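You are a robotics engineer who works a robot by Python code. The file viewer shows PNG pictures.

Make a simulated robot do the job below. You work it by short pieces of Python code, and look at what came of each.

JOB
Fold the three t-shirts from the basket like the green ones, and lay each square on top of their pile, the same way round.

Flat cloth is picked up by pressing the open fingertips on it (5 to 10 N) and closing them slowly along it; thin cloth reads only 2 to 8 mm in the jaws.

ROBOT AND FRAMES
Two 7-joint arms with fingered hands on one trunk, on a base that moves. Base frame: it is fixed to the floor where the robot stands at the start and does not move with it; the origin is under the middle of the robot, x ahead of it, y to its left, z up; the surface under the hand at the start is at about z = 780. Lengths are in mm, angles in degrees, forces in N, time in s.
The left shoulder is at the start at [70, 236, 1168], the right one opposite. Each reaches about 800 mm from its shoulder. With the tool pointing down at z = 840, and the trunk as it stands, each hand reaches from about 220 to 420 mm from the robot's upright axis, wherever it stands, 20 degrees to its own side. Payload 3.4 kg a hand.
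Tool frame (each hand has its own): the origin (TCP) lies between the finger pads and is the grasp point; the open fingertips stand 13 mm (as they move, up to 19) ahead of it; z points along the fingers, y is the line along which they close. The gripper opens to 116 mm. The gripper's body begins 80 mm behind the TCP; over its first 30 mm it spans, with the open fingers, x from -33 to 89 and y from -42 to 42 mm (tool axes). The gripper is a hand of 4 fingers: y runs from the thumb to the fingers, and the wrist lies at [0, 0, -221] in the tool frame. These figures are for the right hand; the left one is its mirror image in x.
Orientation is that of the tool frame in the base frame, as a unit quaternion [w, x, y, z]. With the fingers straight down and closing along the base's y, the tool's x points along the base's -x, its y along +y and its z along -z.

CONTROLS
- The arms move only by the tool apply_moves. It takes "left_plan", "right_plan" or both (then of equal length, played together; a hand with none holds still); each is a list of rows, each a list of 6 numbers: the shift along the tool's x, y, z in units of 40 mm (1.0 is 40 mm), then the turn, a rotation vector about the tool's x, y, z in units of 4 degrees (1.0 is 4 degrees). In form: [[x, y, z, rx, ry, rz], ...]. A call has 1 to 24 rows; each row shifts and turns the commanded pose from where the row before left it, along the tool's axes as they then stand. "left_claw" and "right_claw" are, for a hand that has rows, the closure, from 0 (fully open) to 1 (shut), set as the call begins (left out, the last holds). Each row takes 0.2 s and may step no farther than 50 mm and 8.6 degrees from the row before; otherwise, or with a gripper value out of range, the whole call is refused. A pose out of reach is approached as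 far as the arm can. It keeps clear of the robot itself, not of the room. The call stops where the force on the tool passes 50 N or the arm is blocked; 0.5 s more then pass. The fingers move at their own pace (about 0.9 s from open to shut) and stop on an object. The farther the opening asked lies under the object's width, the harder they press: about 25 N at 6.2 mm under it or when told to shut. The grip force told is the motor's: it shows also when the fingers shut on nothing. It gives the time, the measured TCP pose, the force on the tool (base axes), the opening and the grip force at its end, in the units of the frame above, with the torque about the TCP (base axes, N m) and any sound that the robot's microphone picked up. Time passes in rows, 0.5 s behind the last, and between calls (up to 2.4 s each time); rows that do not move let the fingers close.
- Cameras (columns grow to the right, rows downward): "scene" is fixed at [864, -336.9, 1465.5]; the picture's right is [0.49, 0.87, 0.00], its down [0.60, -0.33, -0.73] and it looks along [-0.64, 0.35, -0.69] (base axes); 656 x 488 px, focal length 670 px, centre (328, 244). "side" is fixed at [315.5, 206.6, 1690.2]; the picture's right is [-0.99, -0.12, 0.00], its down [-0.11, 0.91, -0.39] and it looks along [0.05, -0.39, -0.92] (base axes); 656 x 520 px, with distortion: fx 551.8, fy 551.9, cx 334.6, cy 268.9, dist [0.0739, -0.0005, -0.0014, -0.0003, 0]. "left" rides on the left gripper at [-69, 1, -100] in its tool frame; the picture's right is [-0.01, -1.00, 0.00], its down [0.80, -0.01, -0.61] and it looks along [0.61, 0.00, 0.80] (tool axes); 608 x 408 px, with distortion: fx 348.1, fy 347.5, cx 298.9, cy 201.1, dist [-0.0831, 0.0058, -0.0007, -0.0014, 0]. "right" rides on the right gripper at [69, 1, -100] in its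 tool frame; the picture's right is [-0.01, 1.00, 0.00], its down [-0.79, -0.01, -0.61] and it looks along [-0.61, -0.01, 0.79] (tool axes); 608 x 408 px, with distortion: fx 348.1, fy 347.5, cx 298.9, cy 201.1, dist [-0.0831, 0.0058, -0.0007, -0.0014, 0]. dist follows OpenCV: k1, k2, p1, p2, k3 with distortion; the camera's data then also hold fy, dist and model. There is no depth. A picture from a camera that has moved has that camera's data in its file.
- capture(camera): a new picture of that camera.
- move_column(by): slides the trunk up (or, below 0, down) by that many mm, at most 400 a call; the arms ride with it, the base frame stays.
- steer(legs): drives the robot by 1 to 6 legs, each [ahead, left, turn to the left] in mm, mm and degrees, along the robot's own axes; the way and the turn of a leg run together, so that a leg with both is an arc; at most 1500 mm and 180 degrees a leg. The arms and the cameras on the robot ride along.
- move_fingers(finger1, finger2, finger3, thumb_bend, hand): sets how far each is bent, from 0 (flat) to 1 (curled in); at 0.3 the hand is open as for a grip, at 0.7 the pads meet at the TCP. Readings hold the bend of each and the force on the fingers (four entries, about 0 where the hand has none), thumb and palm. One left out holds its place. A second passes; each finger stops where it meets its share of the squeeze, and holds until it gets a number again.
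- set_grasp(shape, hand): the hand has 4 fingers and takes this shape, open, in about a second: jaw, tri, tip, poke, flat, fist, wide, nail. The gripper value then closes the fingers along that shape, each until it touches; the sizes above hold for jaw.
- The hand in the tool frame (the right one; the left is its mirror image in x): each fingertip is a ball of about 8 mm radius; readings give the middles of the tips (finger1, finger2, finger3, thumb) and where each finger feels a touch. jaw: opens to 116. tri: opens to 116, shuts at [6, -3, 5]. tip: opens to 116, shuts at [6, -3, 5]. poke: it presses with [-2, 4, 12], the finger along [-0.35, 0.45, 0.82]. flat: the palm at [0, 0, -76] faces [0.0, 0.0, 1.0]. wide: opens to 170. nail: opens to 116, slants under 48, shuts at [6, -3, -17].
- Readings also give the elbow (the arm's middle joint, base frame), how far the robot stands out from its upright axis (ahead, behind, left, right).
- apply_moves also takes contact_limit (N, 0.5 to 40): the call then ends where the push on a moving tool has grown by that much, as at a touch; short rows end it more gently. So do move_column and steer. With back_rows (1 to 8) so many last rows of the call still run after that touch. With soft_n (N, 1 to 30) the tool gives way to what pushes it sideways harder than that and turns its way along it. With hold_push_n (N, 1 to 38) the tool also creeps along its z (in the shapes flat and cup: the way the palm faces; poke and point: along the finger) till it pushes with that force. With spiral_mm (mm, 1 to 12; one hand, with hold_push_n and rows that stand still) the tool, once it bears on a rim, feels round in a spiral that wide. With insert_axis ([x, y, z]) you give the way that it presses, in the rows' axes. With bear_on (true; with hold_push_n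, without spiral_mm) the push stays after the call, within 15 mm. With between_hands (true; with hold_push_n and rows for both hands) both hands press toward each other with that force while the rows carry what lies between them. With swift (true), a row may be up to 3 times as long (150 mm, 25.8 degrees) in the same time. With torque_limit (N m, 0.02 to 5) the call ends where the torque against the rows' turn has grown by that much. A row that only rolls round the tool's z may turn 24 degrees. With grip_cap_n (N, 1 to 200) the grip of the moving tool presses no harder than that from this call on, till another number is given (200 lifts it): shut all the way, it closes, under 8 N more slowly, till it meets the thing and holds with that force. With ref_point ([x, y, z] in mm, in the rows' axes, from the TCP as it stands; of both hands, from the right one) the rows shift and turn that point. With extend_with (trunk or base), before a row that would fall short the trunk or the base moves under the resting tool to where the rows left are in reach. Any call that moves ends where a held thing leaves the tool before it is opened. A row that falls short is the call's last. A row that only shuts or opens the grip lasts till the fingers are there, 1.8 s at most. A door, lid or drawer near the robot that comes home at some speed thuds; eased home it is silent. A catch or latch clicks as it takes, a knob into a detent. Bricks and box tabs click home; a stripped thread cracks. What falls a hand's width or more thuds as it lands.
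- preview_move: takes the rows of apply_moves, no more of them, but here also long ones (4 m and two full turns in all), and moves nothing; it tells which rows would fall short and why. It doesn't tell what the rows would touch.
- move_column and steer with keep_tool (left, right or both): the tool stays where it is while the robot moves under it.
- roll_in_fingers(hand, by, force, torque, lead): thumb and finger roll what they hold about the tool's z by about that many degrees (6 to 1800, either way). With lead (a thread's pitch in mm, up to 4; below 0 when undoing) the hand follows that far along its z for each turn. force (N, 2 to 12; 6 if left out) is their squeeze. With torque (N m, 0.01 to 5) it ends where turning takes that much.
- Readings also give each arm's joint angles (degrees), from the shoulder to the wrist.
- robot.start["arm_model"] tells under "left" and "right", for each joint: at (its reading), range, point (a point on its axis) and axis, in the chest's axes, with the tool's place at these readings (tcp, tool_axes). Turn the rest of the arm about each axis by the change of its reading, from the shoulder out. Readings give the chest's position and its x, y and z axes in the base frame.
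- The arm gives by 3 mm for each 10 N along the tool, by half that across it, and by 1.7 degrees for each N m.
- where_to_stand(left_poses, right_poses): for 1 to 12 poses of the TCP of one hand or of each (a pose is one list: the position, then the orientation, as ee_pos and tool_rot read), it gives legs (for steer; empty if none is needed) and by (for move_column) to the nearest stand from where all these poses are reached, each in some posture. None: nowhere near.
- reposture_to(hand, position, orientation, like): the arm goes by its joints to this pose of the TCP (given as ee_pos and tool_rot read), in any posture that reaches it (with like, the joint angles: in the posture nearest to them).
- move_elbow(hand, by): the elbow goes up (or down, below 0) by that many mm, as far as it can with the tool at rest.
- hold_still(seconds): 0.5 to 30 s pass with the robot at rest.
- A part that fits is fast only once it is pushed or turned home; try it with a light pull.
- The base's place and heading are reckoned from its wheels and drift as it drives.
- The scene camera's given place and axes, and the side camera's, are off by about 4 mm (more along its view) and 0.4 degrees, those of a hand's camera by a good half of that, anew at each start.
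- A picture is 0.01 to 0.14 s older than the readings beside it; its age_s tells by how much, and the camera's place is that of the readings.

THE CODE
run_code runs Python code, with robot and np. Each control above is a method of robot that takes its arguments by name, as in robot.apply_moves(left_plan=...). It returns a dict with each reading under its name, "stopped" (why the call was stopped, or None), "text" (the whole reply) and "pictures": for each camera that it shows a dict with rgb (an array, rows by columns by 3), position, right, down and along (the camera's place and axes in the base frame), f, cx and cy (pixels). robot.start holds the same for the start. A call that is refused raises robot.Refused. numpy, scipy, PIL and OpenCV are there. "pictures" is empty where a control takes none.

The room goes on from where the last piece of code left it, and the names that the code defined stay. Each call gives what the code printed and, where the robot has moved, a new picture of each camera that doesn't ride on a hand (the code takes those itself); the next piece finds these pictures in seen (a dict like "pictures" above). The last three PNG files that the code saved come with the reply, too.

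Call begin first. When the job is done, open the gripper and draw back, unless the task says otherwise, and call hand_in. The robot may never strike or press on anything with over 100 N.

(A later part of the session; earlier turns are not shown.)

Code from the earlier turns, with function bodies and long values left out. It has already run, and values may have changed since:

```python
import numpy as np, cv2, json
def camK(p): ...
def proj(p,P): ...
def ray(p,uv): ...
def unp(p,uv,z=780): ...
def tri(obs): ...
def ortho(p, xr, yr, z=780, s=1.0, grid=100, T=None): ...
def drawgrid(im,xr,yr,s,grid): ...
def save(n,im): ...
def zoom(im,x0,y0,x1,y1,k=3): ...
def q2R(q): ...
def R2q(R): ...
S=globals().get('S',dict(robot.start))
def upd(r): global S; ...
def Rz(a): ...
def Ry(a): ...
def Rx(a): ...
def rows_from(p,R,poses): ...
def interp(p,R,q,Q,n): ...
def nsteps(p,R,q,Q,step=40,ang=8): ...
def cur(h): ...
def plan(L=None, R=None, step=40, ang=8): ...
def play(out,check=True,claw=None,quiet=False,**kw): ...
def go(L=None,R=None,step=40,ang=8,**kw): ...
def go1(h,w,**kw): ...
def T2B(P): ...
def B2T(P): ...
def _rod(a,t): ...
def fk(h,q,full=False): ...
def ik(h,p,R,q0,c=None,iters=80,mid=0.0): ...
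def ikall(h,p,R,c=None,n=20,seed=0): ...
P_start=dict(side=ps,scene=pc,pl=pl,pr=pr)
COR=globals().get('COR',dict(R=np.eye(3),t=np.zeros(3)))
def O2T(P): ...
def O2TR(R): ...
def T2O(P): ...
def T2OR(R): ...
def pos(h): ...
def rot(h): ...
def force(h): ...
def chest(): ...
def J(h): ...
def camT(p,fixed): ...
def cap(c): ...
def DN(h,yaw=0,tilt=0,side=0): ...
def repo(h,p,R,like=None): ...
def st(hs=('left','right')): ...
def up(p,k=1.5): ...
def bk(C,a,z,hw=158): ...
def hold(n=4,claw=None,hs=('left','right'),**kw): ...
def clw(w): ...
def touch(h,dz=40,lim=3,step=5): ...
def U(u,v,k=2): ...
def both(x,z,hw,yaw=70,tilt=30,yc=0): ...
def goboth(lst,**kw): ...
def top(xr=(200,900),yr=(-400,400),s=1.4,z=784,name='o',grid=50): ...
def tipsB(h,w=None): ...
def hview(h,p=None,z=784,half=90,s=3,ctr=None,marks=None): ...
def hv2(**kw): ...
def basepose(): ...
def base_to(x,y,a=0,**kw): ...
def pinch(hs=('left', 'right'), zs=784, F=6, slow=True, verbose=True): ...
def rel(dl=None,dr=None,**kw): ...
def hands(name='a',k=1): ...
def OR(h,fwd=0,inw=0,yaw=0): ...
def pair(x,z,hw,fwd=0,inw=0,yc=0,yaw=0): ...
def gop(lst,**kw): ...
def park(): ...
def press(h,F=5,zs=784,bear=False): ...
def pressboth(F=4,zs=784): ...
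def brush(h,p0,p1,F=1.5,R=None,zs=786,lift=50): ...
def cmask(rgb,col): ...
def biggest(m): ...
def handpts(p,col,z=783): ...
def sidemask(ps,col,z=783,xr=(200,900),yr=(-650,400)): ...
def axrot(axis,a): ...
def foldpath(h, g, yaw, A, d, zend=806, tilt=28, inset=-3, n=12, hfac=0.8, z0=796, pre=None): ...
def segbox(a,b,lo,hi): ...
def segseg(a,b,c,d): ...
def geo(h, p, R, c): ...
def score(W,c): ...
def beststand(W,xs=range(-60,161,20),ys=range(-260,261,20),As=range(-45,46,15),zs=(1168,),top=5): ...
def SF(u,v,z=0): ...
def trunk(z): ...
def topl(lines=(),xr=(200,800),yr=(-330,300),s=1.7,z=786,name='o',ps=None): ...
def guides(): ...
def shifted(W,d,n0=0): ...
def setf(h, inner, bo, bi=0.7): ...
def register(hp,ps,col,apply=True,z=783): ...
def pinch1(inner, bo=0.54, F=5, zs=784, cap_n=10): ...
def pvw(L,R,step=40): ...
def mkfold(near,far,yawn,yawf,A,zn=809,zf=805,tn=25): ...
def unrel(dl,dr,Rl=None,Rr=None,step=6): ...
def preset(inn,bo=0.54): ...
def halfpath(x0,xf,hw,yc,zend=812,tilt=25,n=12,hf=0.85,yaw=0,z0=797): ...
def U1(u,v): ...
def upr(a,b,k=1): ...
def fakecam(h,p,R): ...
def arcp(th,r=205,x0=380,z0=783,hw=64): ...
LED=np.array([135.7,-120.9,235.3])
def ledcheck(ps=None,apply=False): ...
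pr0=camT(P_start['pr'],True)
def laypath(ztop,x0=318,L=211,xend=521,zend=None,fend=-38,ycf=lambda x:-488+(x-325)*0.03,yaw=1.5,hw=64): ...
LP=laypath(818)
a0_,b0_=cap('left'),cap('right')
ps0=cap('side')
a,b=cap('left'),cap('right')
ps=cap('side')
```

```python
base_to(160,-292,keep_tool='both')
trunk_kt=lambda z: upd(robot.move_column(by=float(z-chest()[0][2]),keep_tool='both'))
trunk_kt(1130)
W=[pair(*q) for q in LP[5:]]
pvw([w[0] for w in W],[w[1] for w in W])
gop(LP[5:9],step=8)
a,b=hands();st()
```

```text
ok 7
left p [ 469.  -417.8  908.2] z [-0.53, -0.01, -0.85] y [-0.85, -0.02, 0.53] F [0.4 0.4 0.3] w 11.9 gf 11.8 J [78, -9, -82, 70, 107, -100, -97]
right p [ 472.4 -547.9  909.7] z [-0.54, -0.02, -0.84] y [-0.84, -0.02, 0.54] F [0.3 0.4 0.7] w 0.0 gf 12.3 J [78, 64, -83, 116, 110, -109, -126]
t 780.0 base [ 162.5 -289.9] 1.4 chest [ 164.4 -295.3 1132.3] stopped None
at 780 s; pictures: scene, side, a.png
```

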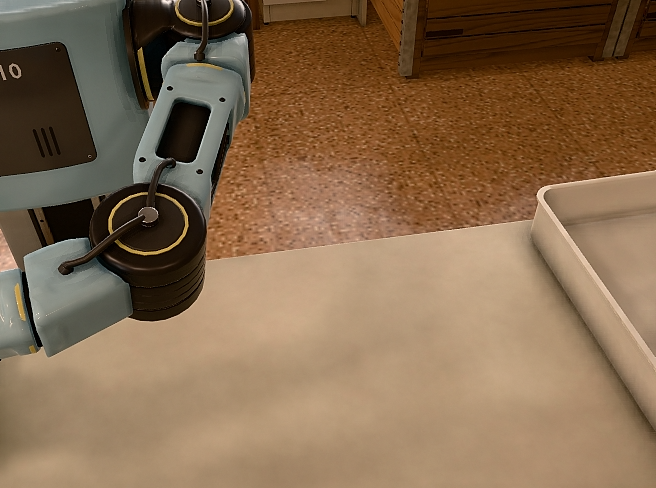

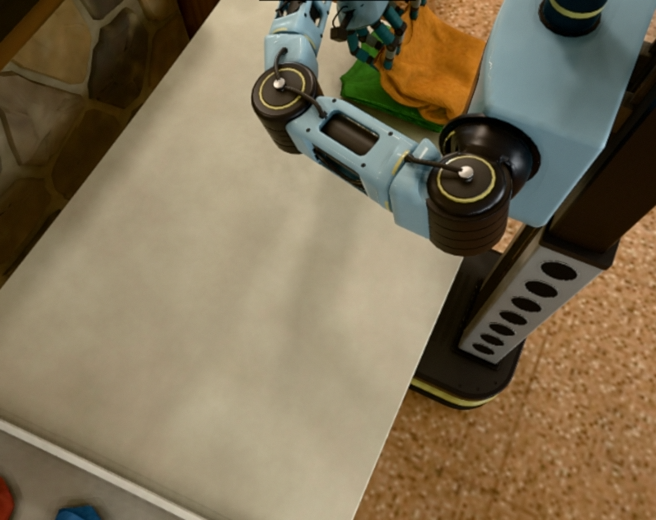

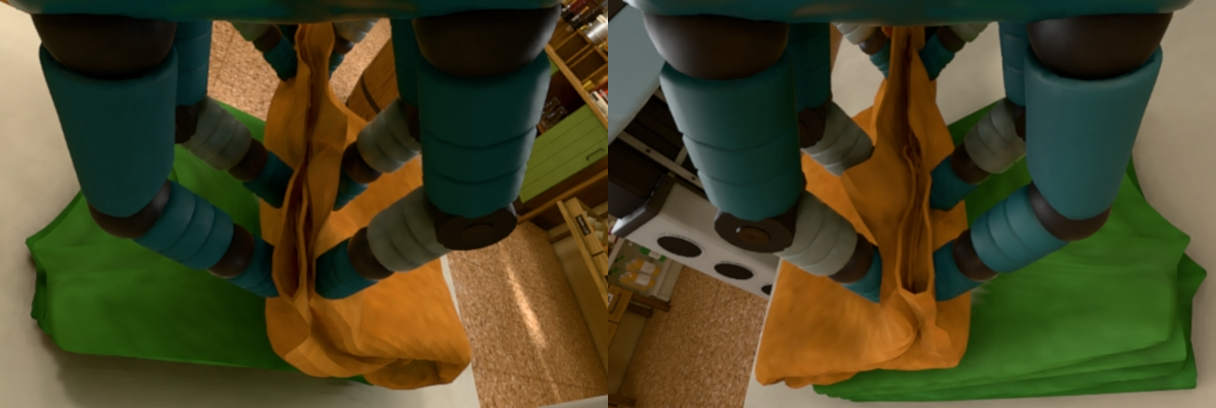

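```python
print(unp(a,U1(27,240),818),unp(b,U1(1189-608,243),818))
gop(LP[9:],step=6)
a,b=hands();st()
```

```text
[ 563. -424.  818.] [ 562.1 -536.3  818. ]
left p [ 520.  -419.5  839.2] z [-0.62, -0.02, -0.78] y [-0.78, -0.02, 0.62] F [-0.5 -0.6  1.8] w 11.7 gf 12.2 J [72, -22, -85, 34, 104, -103, -121]
right p [ 522.8 -543.7  839.2] z [-0.62, -0.02, -0.79] y [-0.79, -0.02, 0.62] F [-1.6  0.4  7.2] w 0.0 gf 11.9 J [73, 51, -88, 93, 104, -108, -136]
t 783.7 base [ 162.5 -289.9] 1.4 chest [ 163.7 -294.5 1133.6] stopped None
at 784 s; pictures: scene, side, a.png
```

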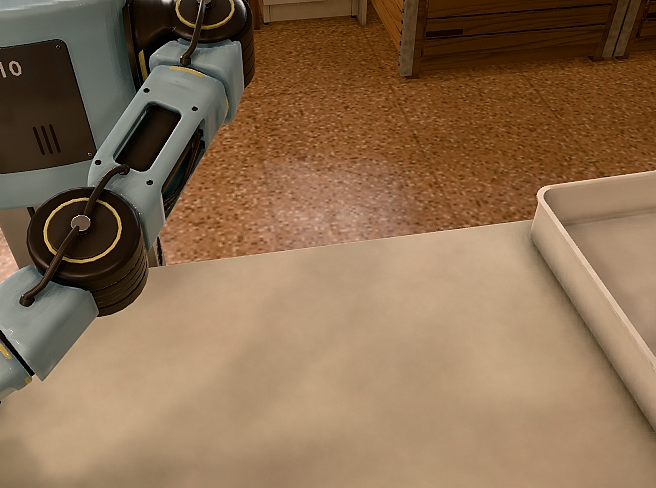

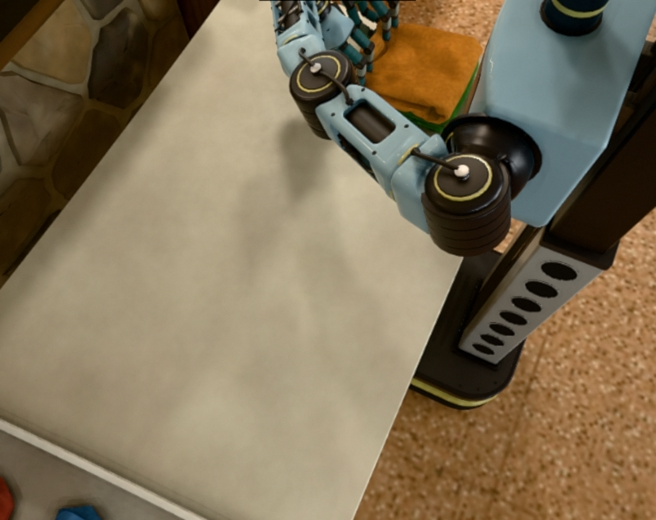

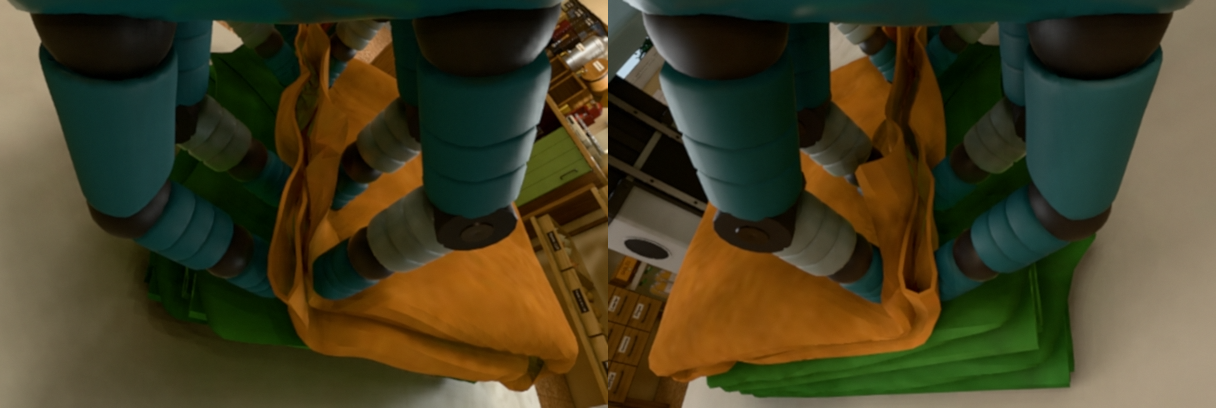

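```python
rel([0,0,6],[0,0,6],step=6)
rel([5,-2,0],[2,-5,0],step=3,check=False)
st()
ps=cap('side');ps0=camT(P_start['side'],True)
save('b',np.hstack([zoom(q['rgb'],330,0,500,150,3.5) for q in (ps0,ps)]))
a,b=hands()
```

```text
left p [ 522.2 -422.   844.6] z [-0.62, -0.02, -0.79] y [-0.79, -0.02, 0.62] F [-1.  -0.4  0.2] w 11.7 gf 11.9 J [73, -22, -85, 33, 104, -104, -121]
right p [ 524.8 -550.7  845.8] z [-0.61, -0.02, -0.79] y [-0.79, -0.02, 0.61] F [-0.4  1.1  0.8] w 0.0 gf 11.7 J [74, 52, -88, 93, 104, -109, -137]
t 786.9 base [ 162.5 -289.9] 1.4 chest [ 164.3 -294.1 1133.4] stopped None
at 787 s; pictures: scene, side, b.png, a.png
```

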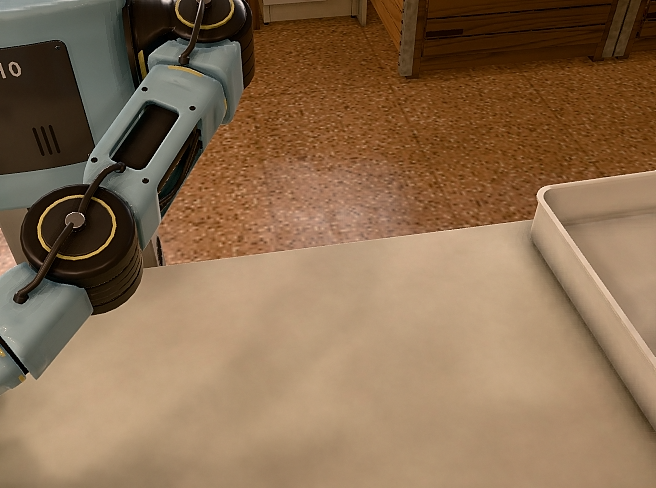

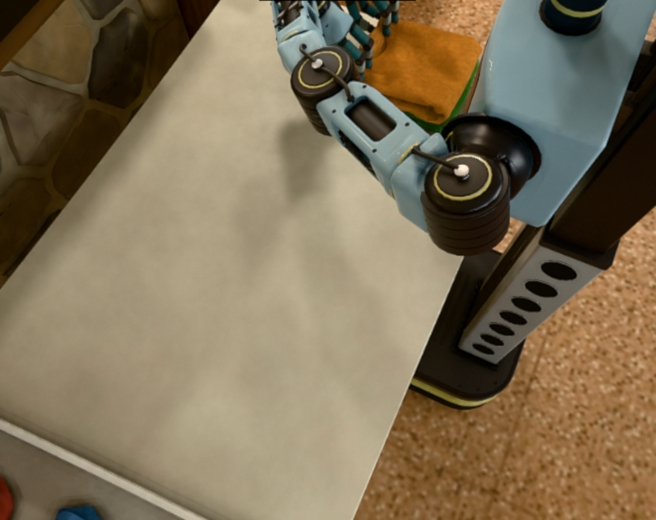

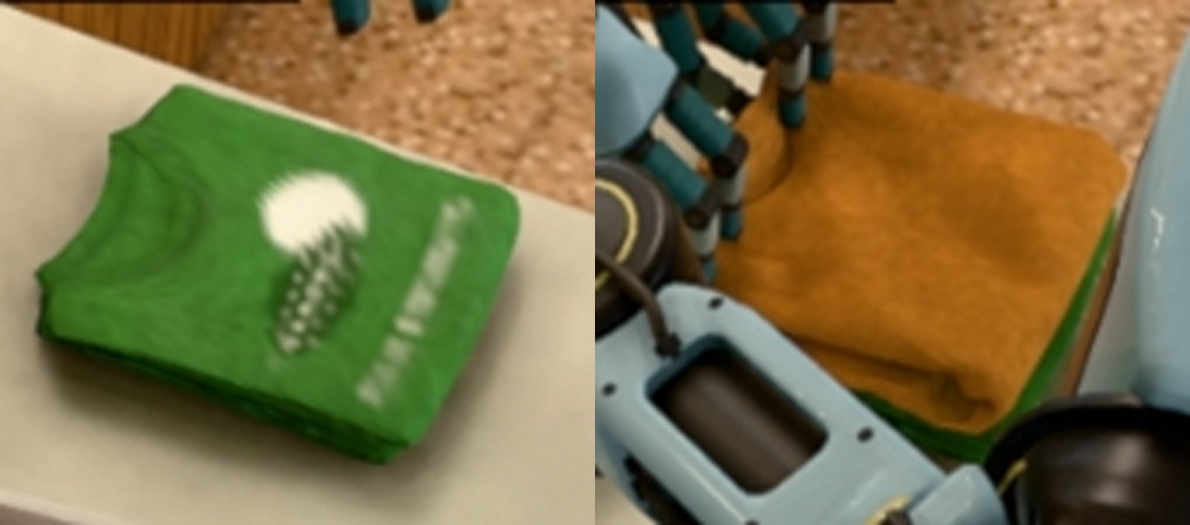

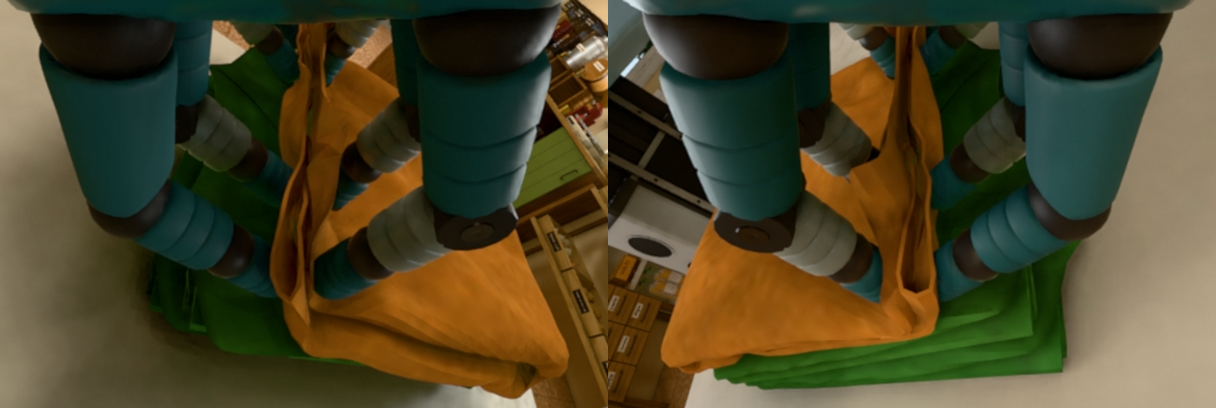

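```python
for h in ('left','right'):setf(h,'t',0.56)
a0_,b0_=cap('left'),cap('right')
l,r_=pair(562,848,64,-26,0,-486,1.5)
print(pvw(l,r_))
unrel(l[0]-pos('left'),r_[0]-pos('right'),l[1],r_[1],step=5)
a,b=cap('left'),cap('right');save('a',np.vstack([np.hstack([up(a0_,1),up(b0_,1)]),np.hstack([up(a,1),up(b,1)])]));st()
```

```text
ok 2
True
stopped in row 8 (right hand): the held thing left the tool; the commanded pose is now the measured one
left p [ 560.  -422.8  847.7] z [-0.44, -0.01, -0.9] y [-0.9, -0.02, 0.44] F [-0.1 -0.4  0.5] w 21.3 gf 0.1 J [77, -20, -86, 38, 98, -98, -119]
right p [ 563.  -549.5  847.6] z [-0.44, -0.02, -0.9] y [-0.9, -0.02, 0.44] F [ 0.3 -0.2 -1.3] w 21.0 gf 0.2 J [75, 53, -85, 95, 97, -103, -138]
t 793.8 base [ 162.5 -289.9] 1.4 chest [ 164.6 -294.4 1133.4] stopped None
at 794 s; pictures: scene, side, a.png
```

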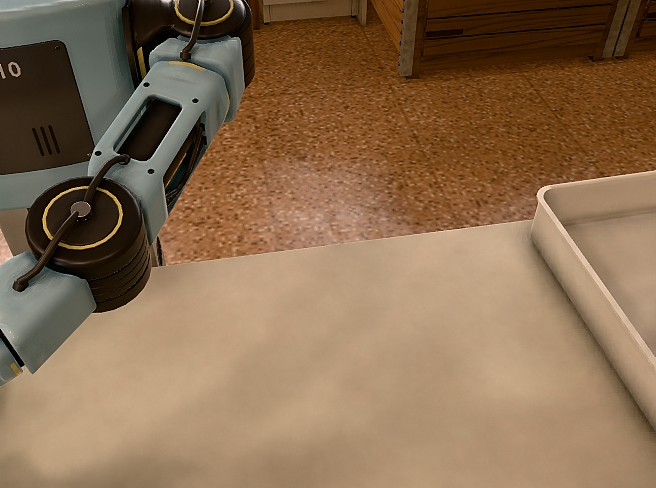

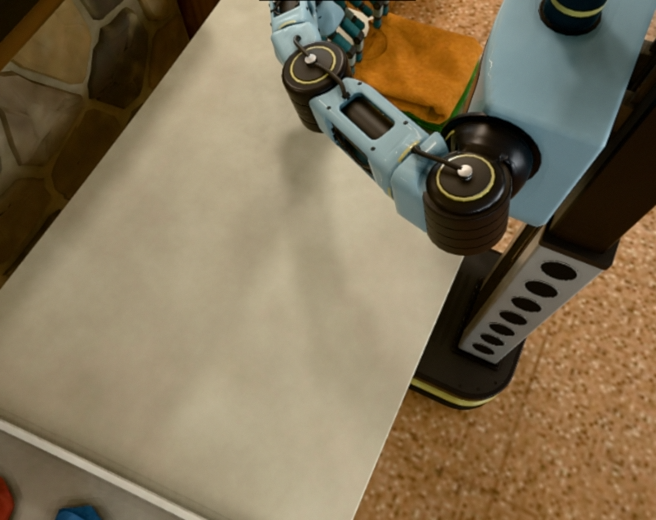

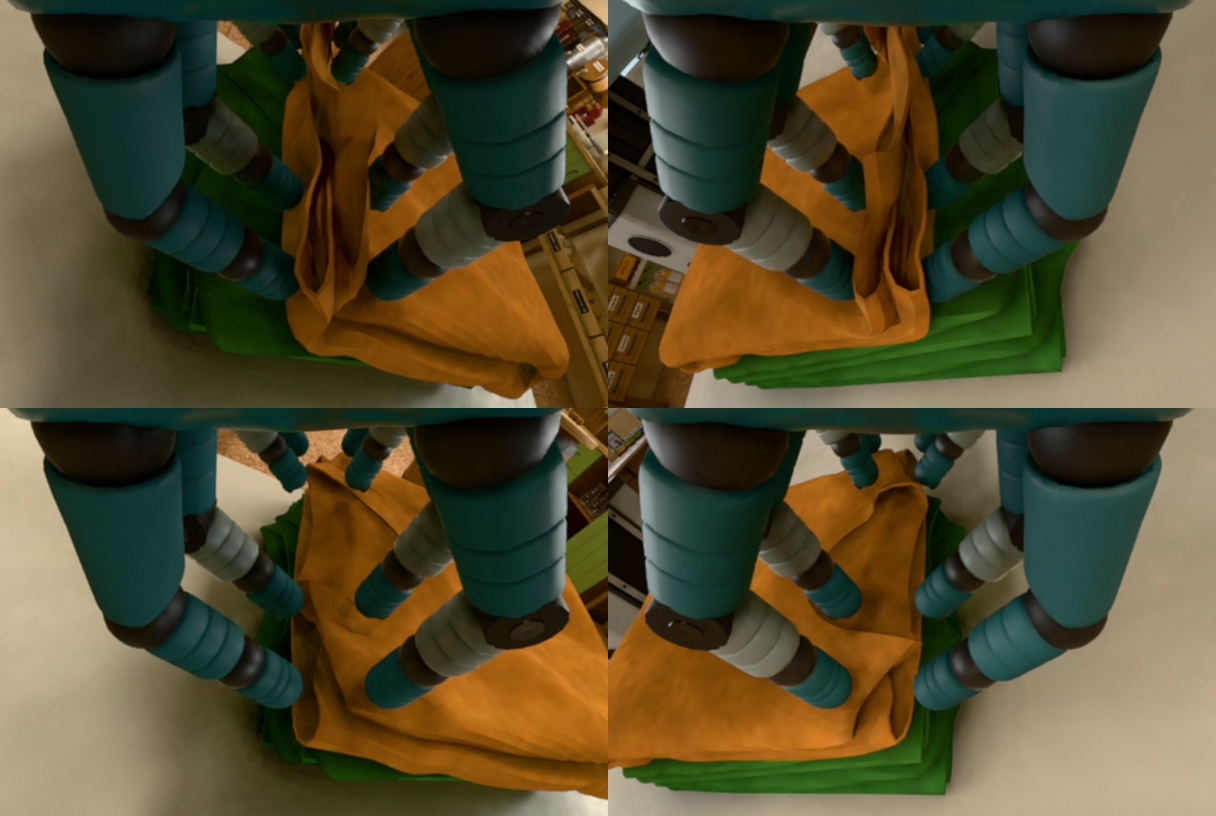

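```python
gop([(572,860,64,-18,0,-486,1.5),(570,930,64,-5,0,-486,1.5)],step=12)
go(L=([500,-150,1000],DN('left',-40)),R=([480,-500,1020],DN('right',30)),claw=0)
base_to(0,-270);trunk(1168)
go(L=([380,50,1050],DN('left',-30)),R=([400,-484,1080],DN('right',0,-25)))
b=cap('right');save('a',up(b,1.8))
save('o',np.hstack([ortho(b,(290,590),(-620,-350),z=838,s=2,grid=50),ortho(pr0,(290,590),(-620,-350),z=818,s=2,grid=50)]))
go(R=[([400,-400,1000],DN('right',-50,0)),([438,-330,870],DN('right',-90,22))])
b2=cap('right');save('b',up(b2,1.8))
```

```text
at 808 s; pictures: scene, side, a.png, o.png, b.png
```

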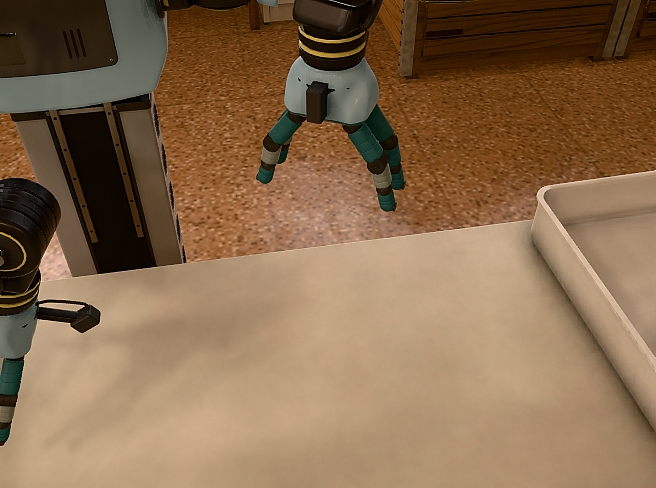

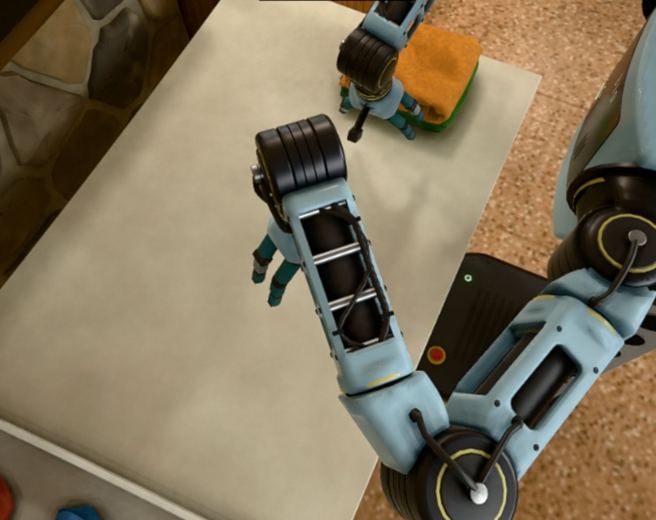

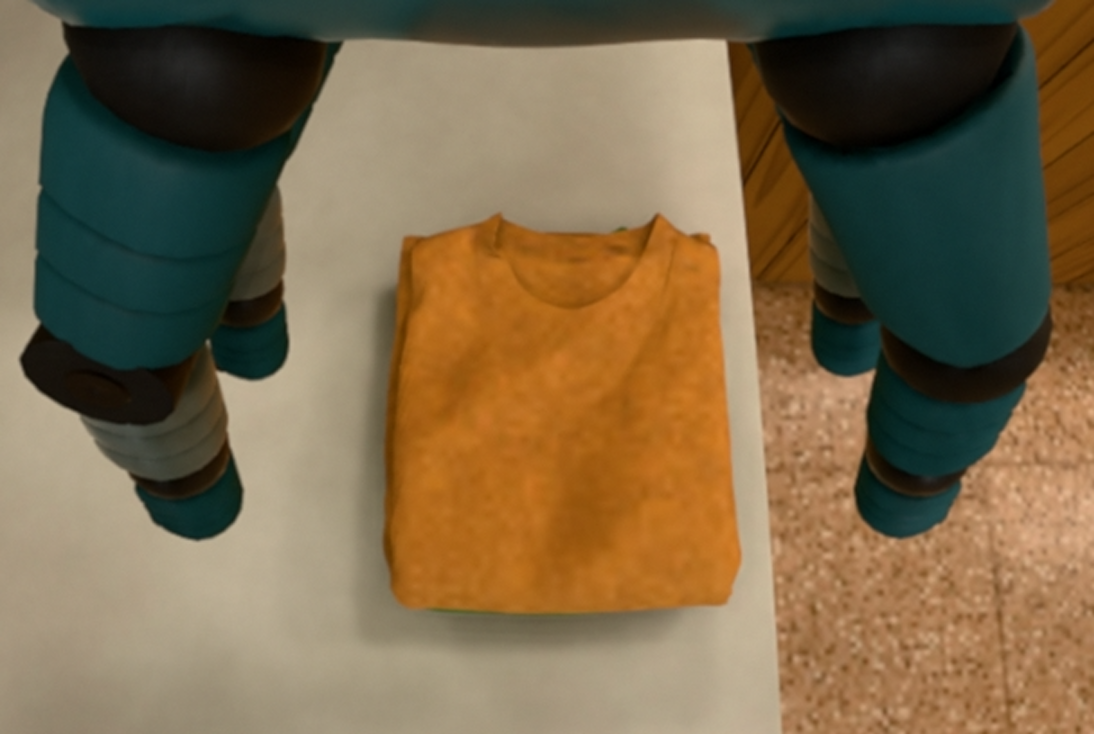

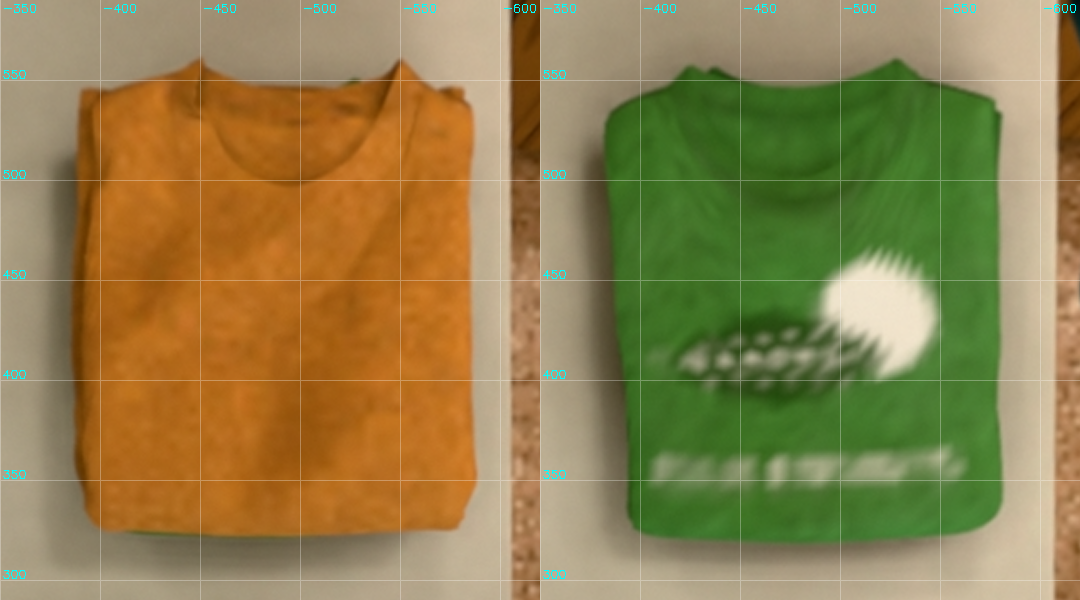

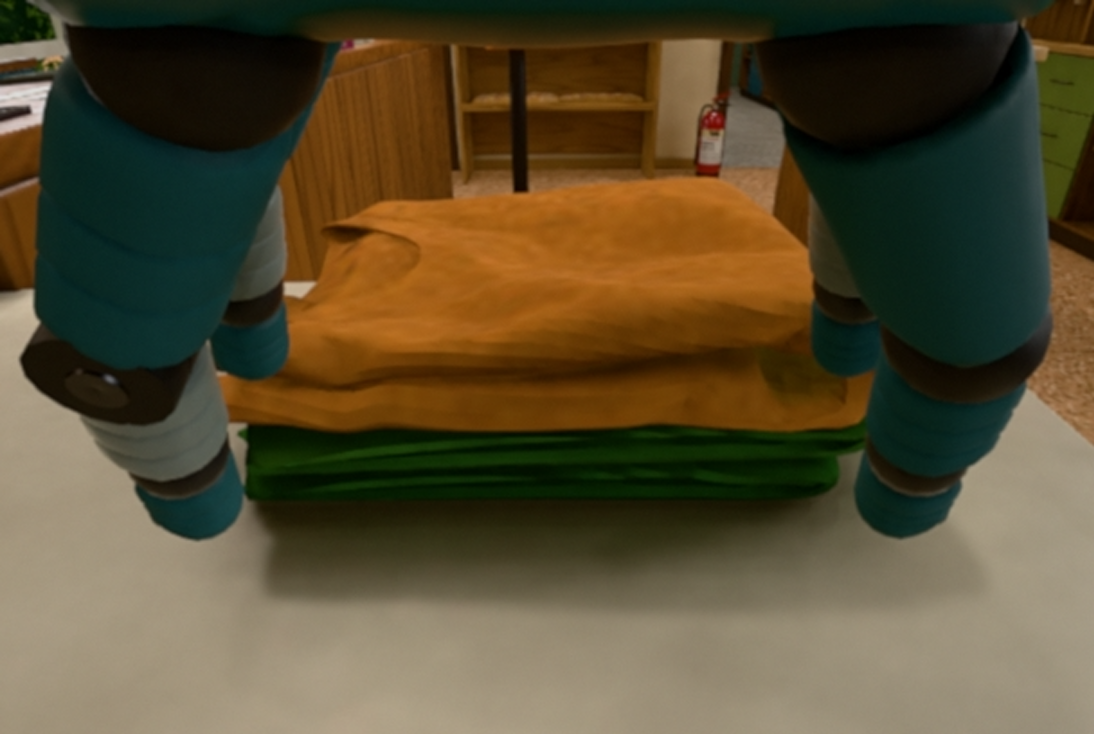

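```python
def pat(h,xy,R,F=6,ztop=865,w=116):
    go1(h,([*xy,ztop+45],R),claw=clw(w))
    go1(h,([*xy,ztop+18],R),step=15)
    for i in range(5):
        hold(4,None,hs=[h],hold_push_n=F)
        if force(h)[2]>F*0.7:break
    z=pos(h)[2]-13;f=force(h)[2]
    go1(h,([*xy,ztop+45],R),step=12)
    return round(float(z),1),round(float(f),1)
go(R=[([438,-340,960],DN('right',-80,10)),([400,-488,930],DN('right',0))])
for xy in ((358,-488),(430,-488),(500,-486)):
    print(pat('right',xy,DN('right',0),F=6))
go(R=[([400,-400,1000],DN('right',-50,0)),([438,-330,870],DN('right',-90,22))],claw=0)
b3=cap('right');save('b',np.vstack([up(b2,1.5)[100:480],up(b3,1.5)[100:480]]))
```

```text
(836.9, 2.0)
(832.3, 2.0)
(830.8, 2.3)
at 846 s; pictures: scene, side, b.png
```

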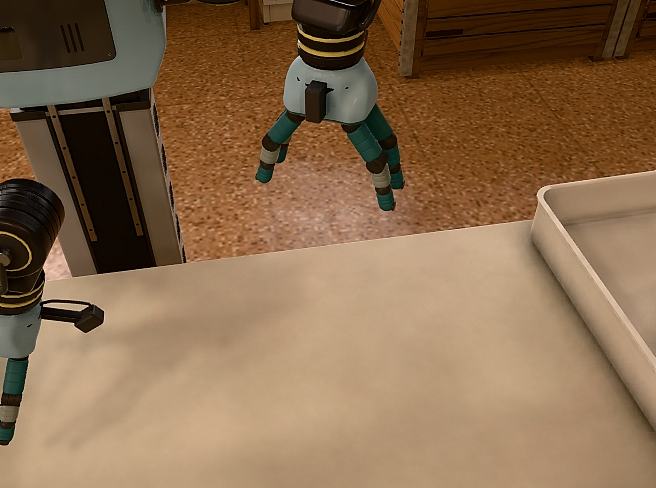

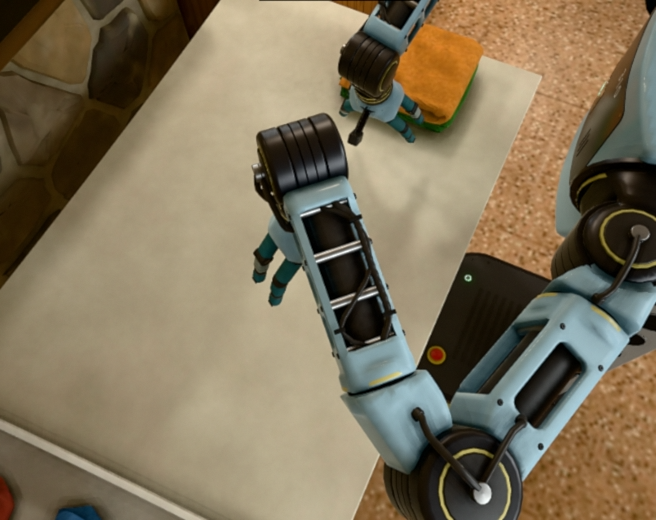

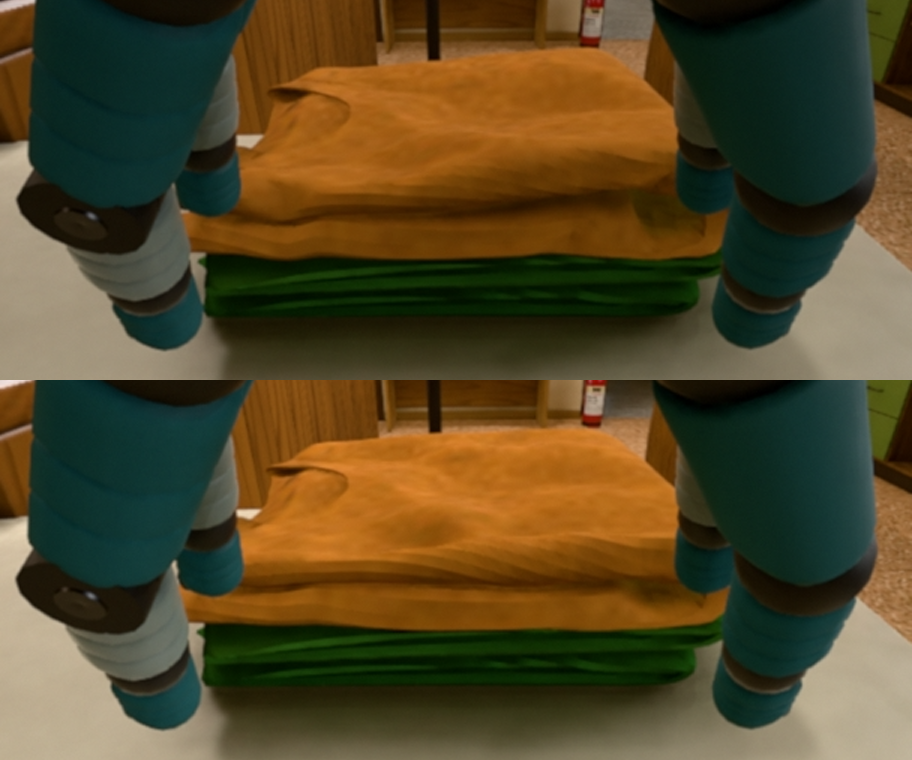

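```python
go(R=[([430,-340,980],DN('right',-70,10)),([400,-480,1060],DN('right',0))],L=[([380,0,1060],DN('left',-10)),([400,0,1060],DN('left',0))])
base_to(-60,0);print(ledcheck(apply=True))
base_to(90,285)
go(L=([540,540,1010],DN('left',0,-22)))
pl=cap('left');save('a',up(pl,2));st()
save('o',ortho(pl,(400,700),(380,700),z=788,s=3,grid=50))
```

```text
LED offset [ 9.4 -2.5 -0. ] 40
[ 9.4 -2.5 -0. ]
left p [ 538.  538. 1011.] z [-0.38, 0.0, -0.93] y [-0.0, -1.0, -0.0] F [0.2 0.6 0.4] w 115.9 gf 0.1 J [92, 48, -85, 88, 107, -113, -46]
right p [ 491.8   82.3 1057.8] z [-0.0, -0.0, -1.0] y [0.0, 1.0, -0.0] F [0.7 0.3 0. ] w 115.9 gf 0.1 J [109, 60, -90, 120, 107, -100, -28]
t 854.9 base [ 99.3 292.2] 1.1 chest [ 102.2  290.7 1170.9] stopped None
at 855 s; pictures: scene, side, a.png, o.png
```

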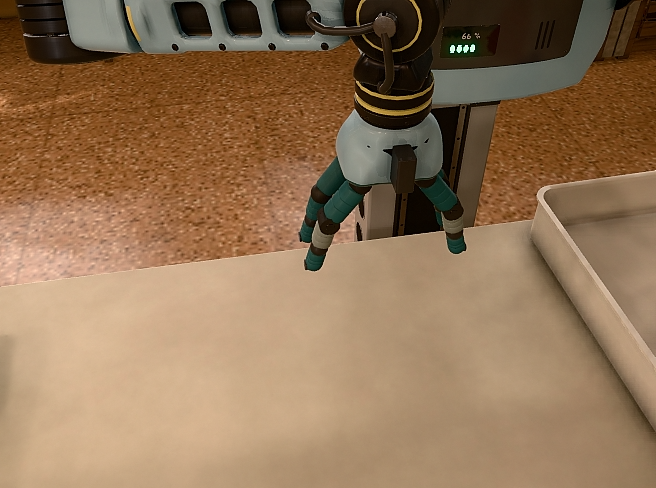

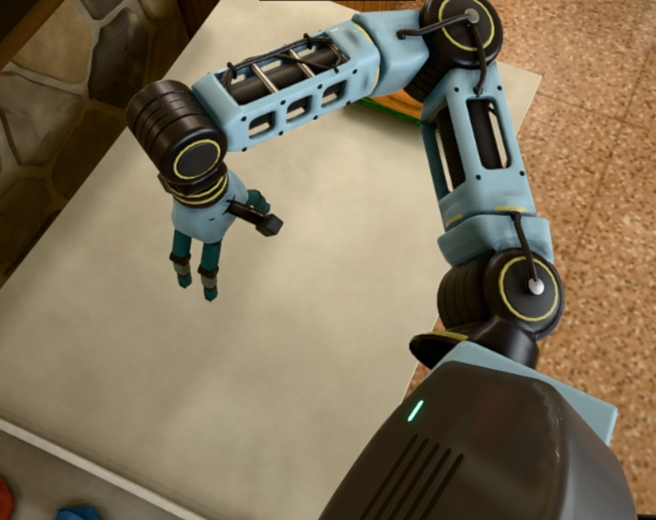

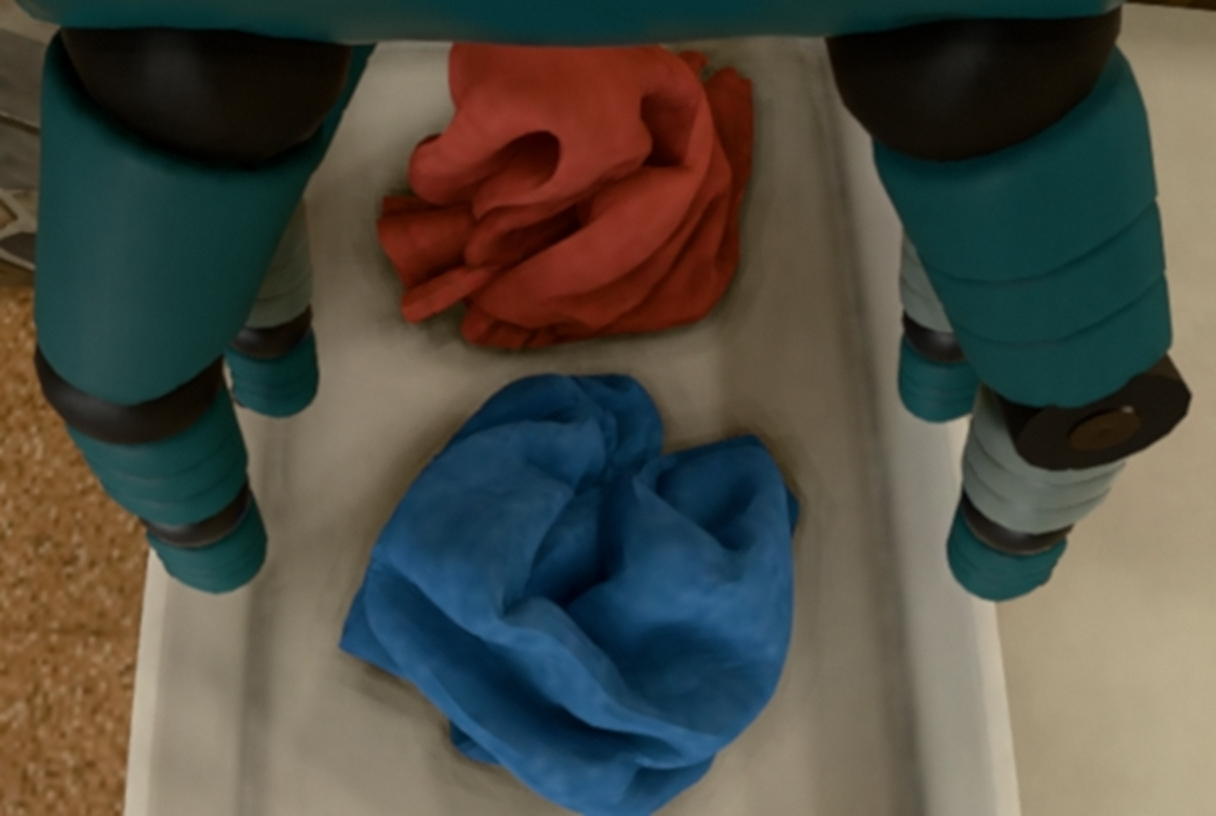

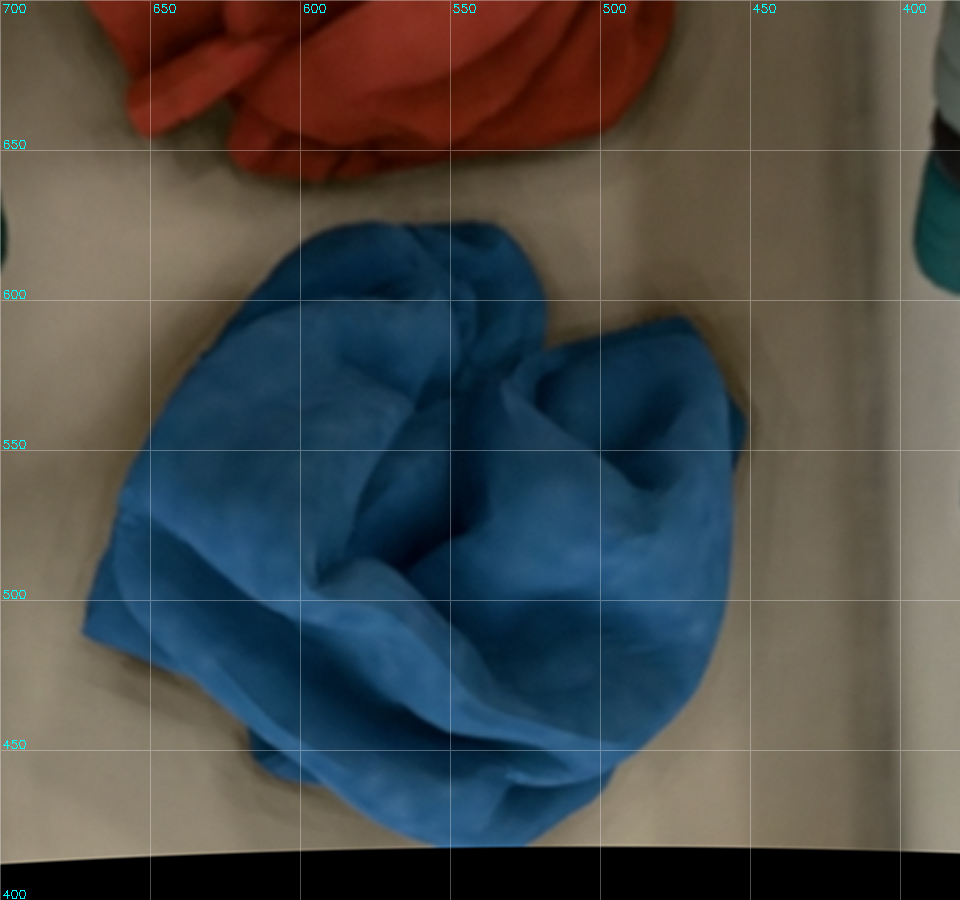

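```python
go(L=([480,660,920],DN('left',-50,0)))
pl2=cap('left');save('a',up(pl2,2));st(['left'])
print(proj(pl2,[[490,672,788],[497,660,820]]))
```

```text
left p [480.2 661.1 918.7] z [0.01, -0.0, -1.0] y [-0.77, -0.64, -0.0] F [ 0.5 -0.6 -0.7] w 115.9 gf 0.0 J [83, 88, -88, 120, 87, -86, -108]
t 856.9 base [ 99.3 292.2] 1.1 chest [ 101.1  289.4 1167.7] stopped None
[[318.9  69.1]
 [316.9 108.2]]
at 857 s; pictures: scene, side, a.png
```

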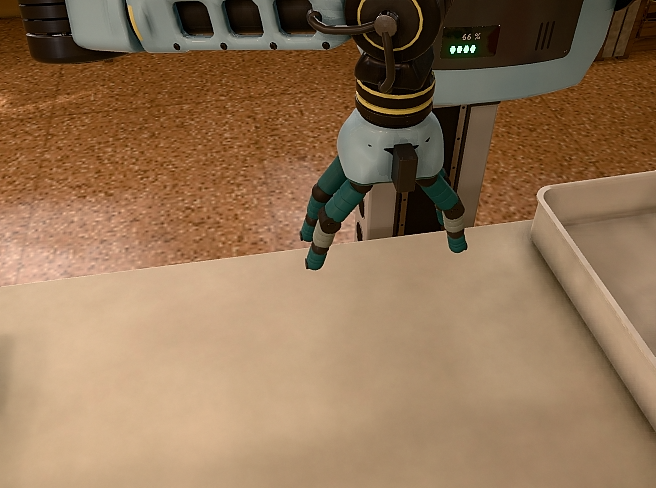

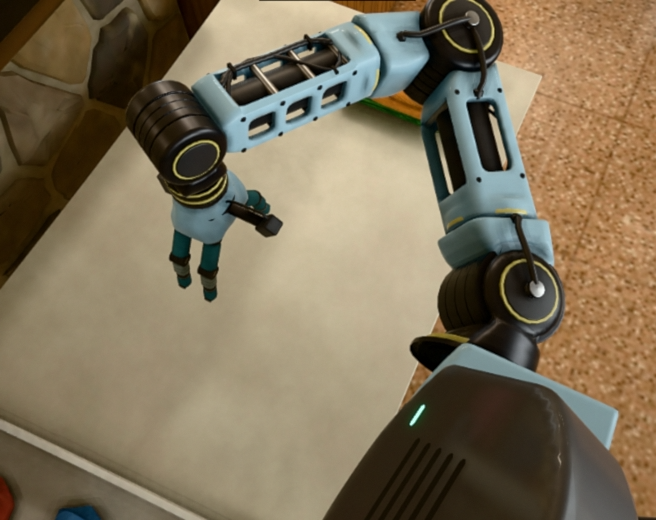

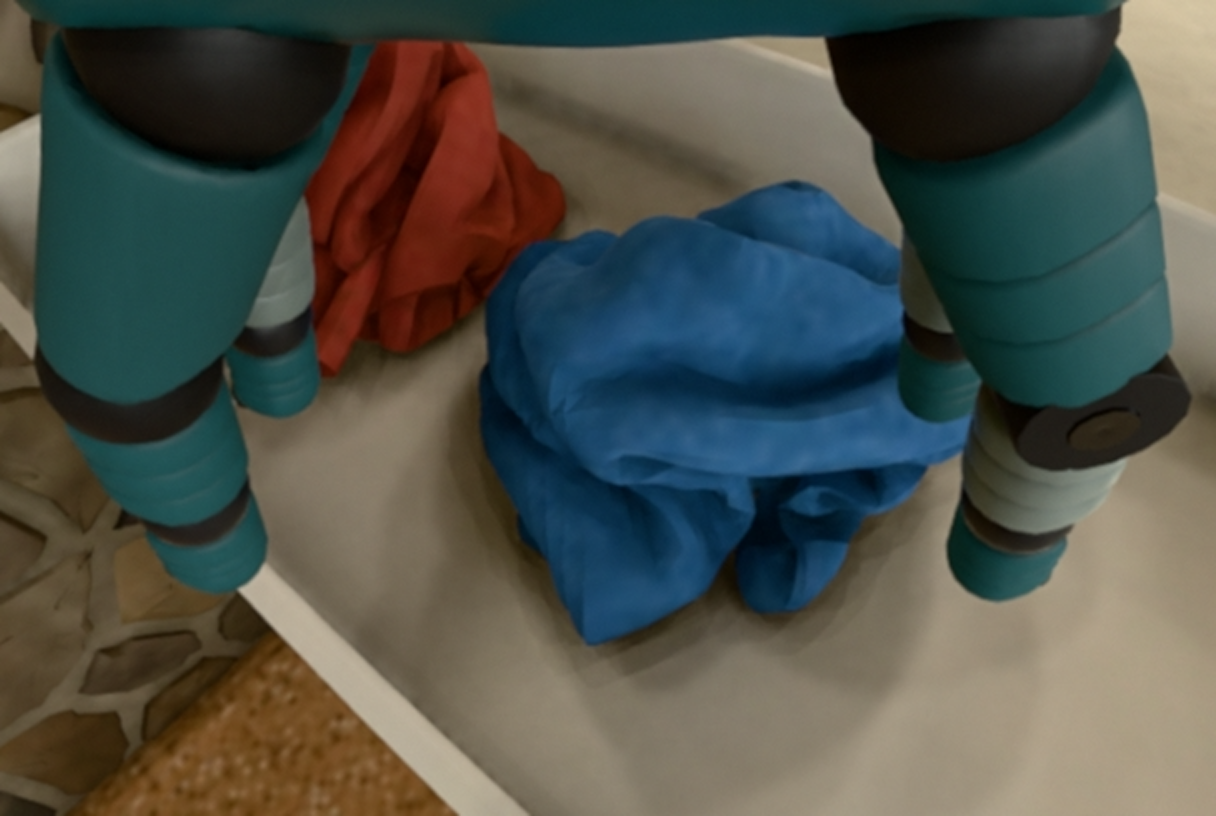

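```python
X,e=tri([(pl,U(341,648)),(pl2,U(588,643))]);print(X,e)
d=Rz(-55)@[1,0,0]
g=X+d*4
go(L=([g[0],g[1],880],DN('left',-55)),claw=clw(56))
p=g+d*0
go(L=([g[0],g[1],825],DN('left',-55)),step=15,contact_limit=5)
a1=cap('left')
press('left',5,zs=786)
hold(6,1.0,hs=['left'],hold_push_n=5,grip_cap_n=15)
a2=cap('left')
rel([0,0,60],None,step=10)
a3=cap('left');save('a',np.hstack([up(a1,.8),up(a2,.8),up(a3,.8)]));st(['left'])
```

```text
[489.8 665.1 804.8] [0.4, 0.4]
left p [490.3 661.9 855.2] z [-0.0, 0.01, -1.0] y [-0.82, -0.58, -0.0] F [-0.2  0.3 -0.1] w 3.2 gf 0.0 J [74, 83, -90, 115, 81, -77, -112]
t 868.8 base [ 99.3 292.2] 1.1 chest [ 101.8  291.7 1168.4] stopped None
at 869 s; pictures: scene, side, a.png
```

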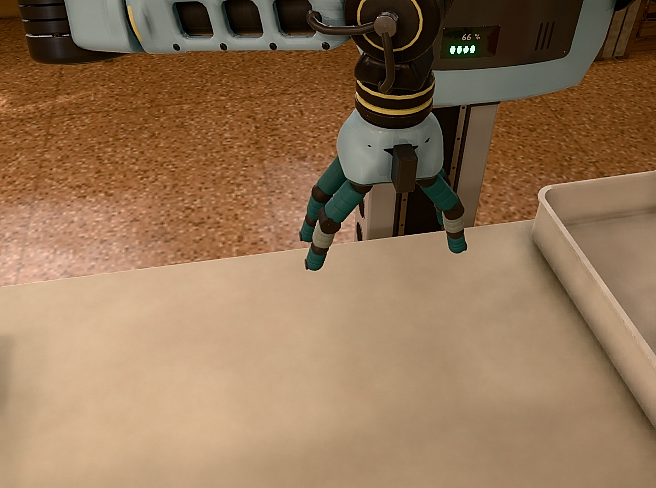

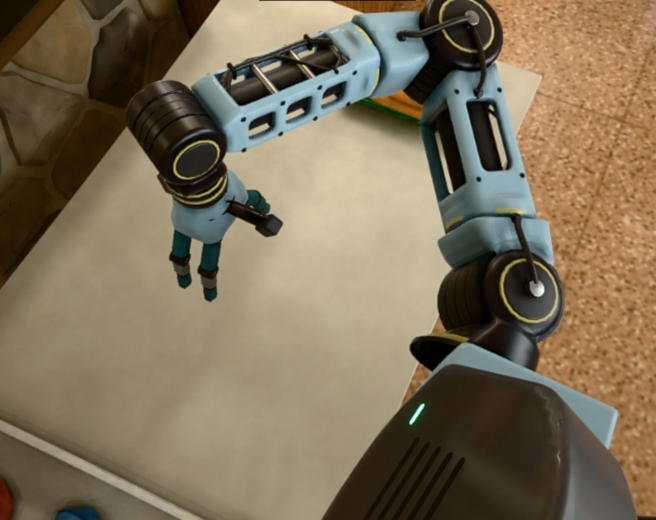

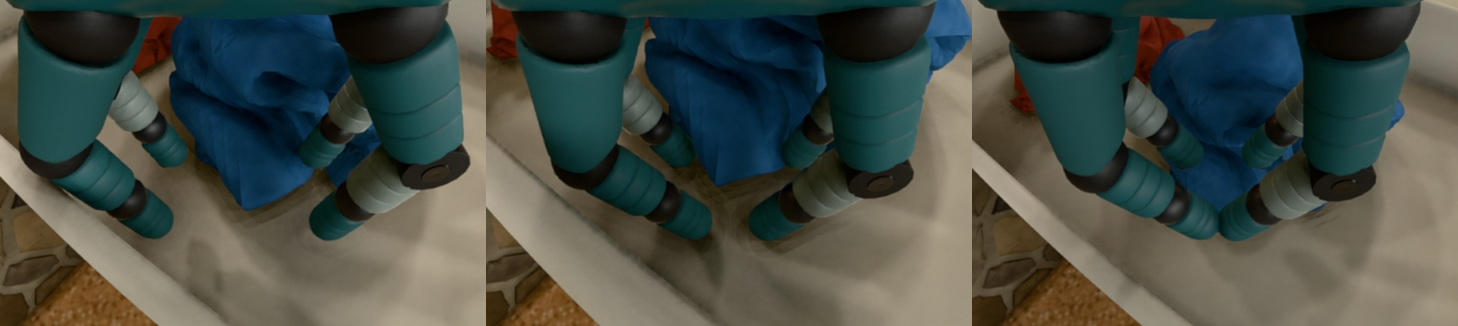

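```python
print(S['left_fingertips'],S['left_bend'])
hold(4,clw(56),hs=['left'],grip_cap_n=200);print(S['left_fingertips'],S['left_bend'])
g=X+d*10
go(L=([g[0],g[1],825],DN('left',-55)),step=15,contact_limit=5)
a1=cap('left')
press('left',4,zs=786)
hold(8,1.0,hs=['left'],hold_push_n=4);print(S['left_fingertips'],S['left_bend']);st(['left'])
a2=cap('left')
rel([0,0,60],None,step=10)
a3=cap('left');save('a',np.hstack([up(a1,.8),up(a2,.8),up(a3,.8)]));st(['left'])
```

```text
[[-19.3, 8.5, 4.9], [18.8, 19.7, 2.7], [19.4, -12.9, 5.7], [-18.0, -5.2, 4.8]] [0.69, 0.61, 0.67, 0.7]
[[-18.5, 36.2, 4.8], [19.0, 35.8, 3.9], [18.6, -35.9, 5.1], [-18.3, -35.9, 4.9]] [0.51, 0.51, 0.51, 0.51]
[[-19.1, 9.2, 5.0], [19.2, 31.5, 3.8], [19.1, -4.8, 5.7], [-18.7, -4.9, 4.7]] [0.7, 0.53, 0.71, 0.7]
left p [497.7 655.7 799.2] z [0.0, 0.0, -1.0] y [-0.82, -0.57, 0.0] F [0.  0.3 2.6] w 2.6 gf 0.1 J [68, 78, -92, 109, 77, -69, -112]
t 878.7 base [ 99.3 292.2] 1.1 chest [ 101.5  291.4 1168.4] stopped None
left p [497.2 655.9 856.3] z [0.0, 0.0, -1.0] y [-0.82, -0.57, 0.0] F [-0.   0.4  1. ] w 0.1 gf 25.2 J [72, 82, -87, 114, 82, -78, -112]
t 880.5 base [ 99.3 292.2] 1.1 chest [ 101.7  291.6 1168.4] stopped None
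at 880 s; pictures: scene, side, a.png
```

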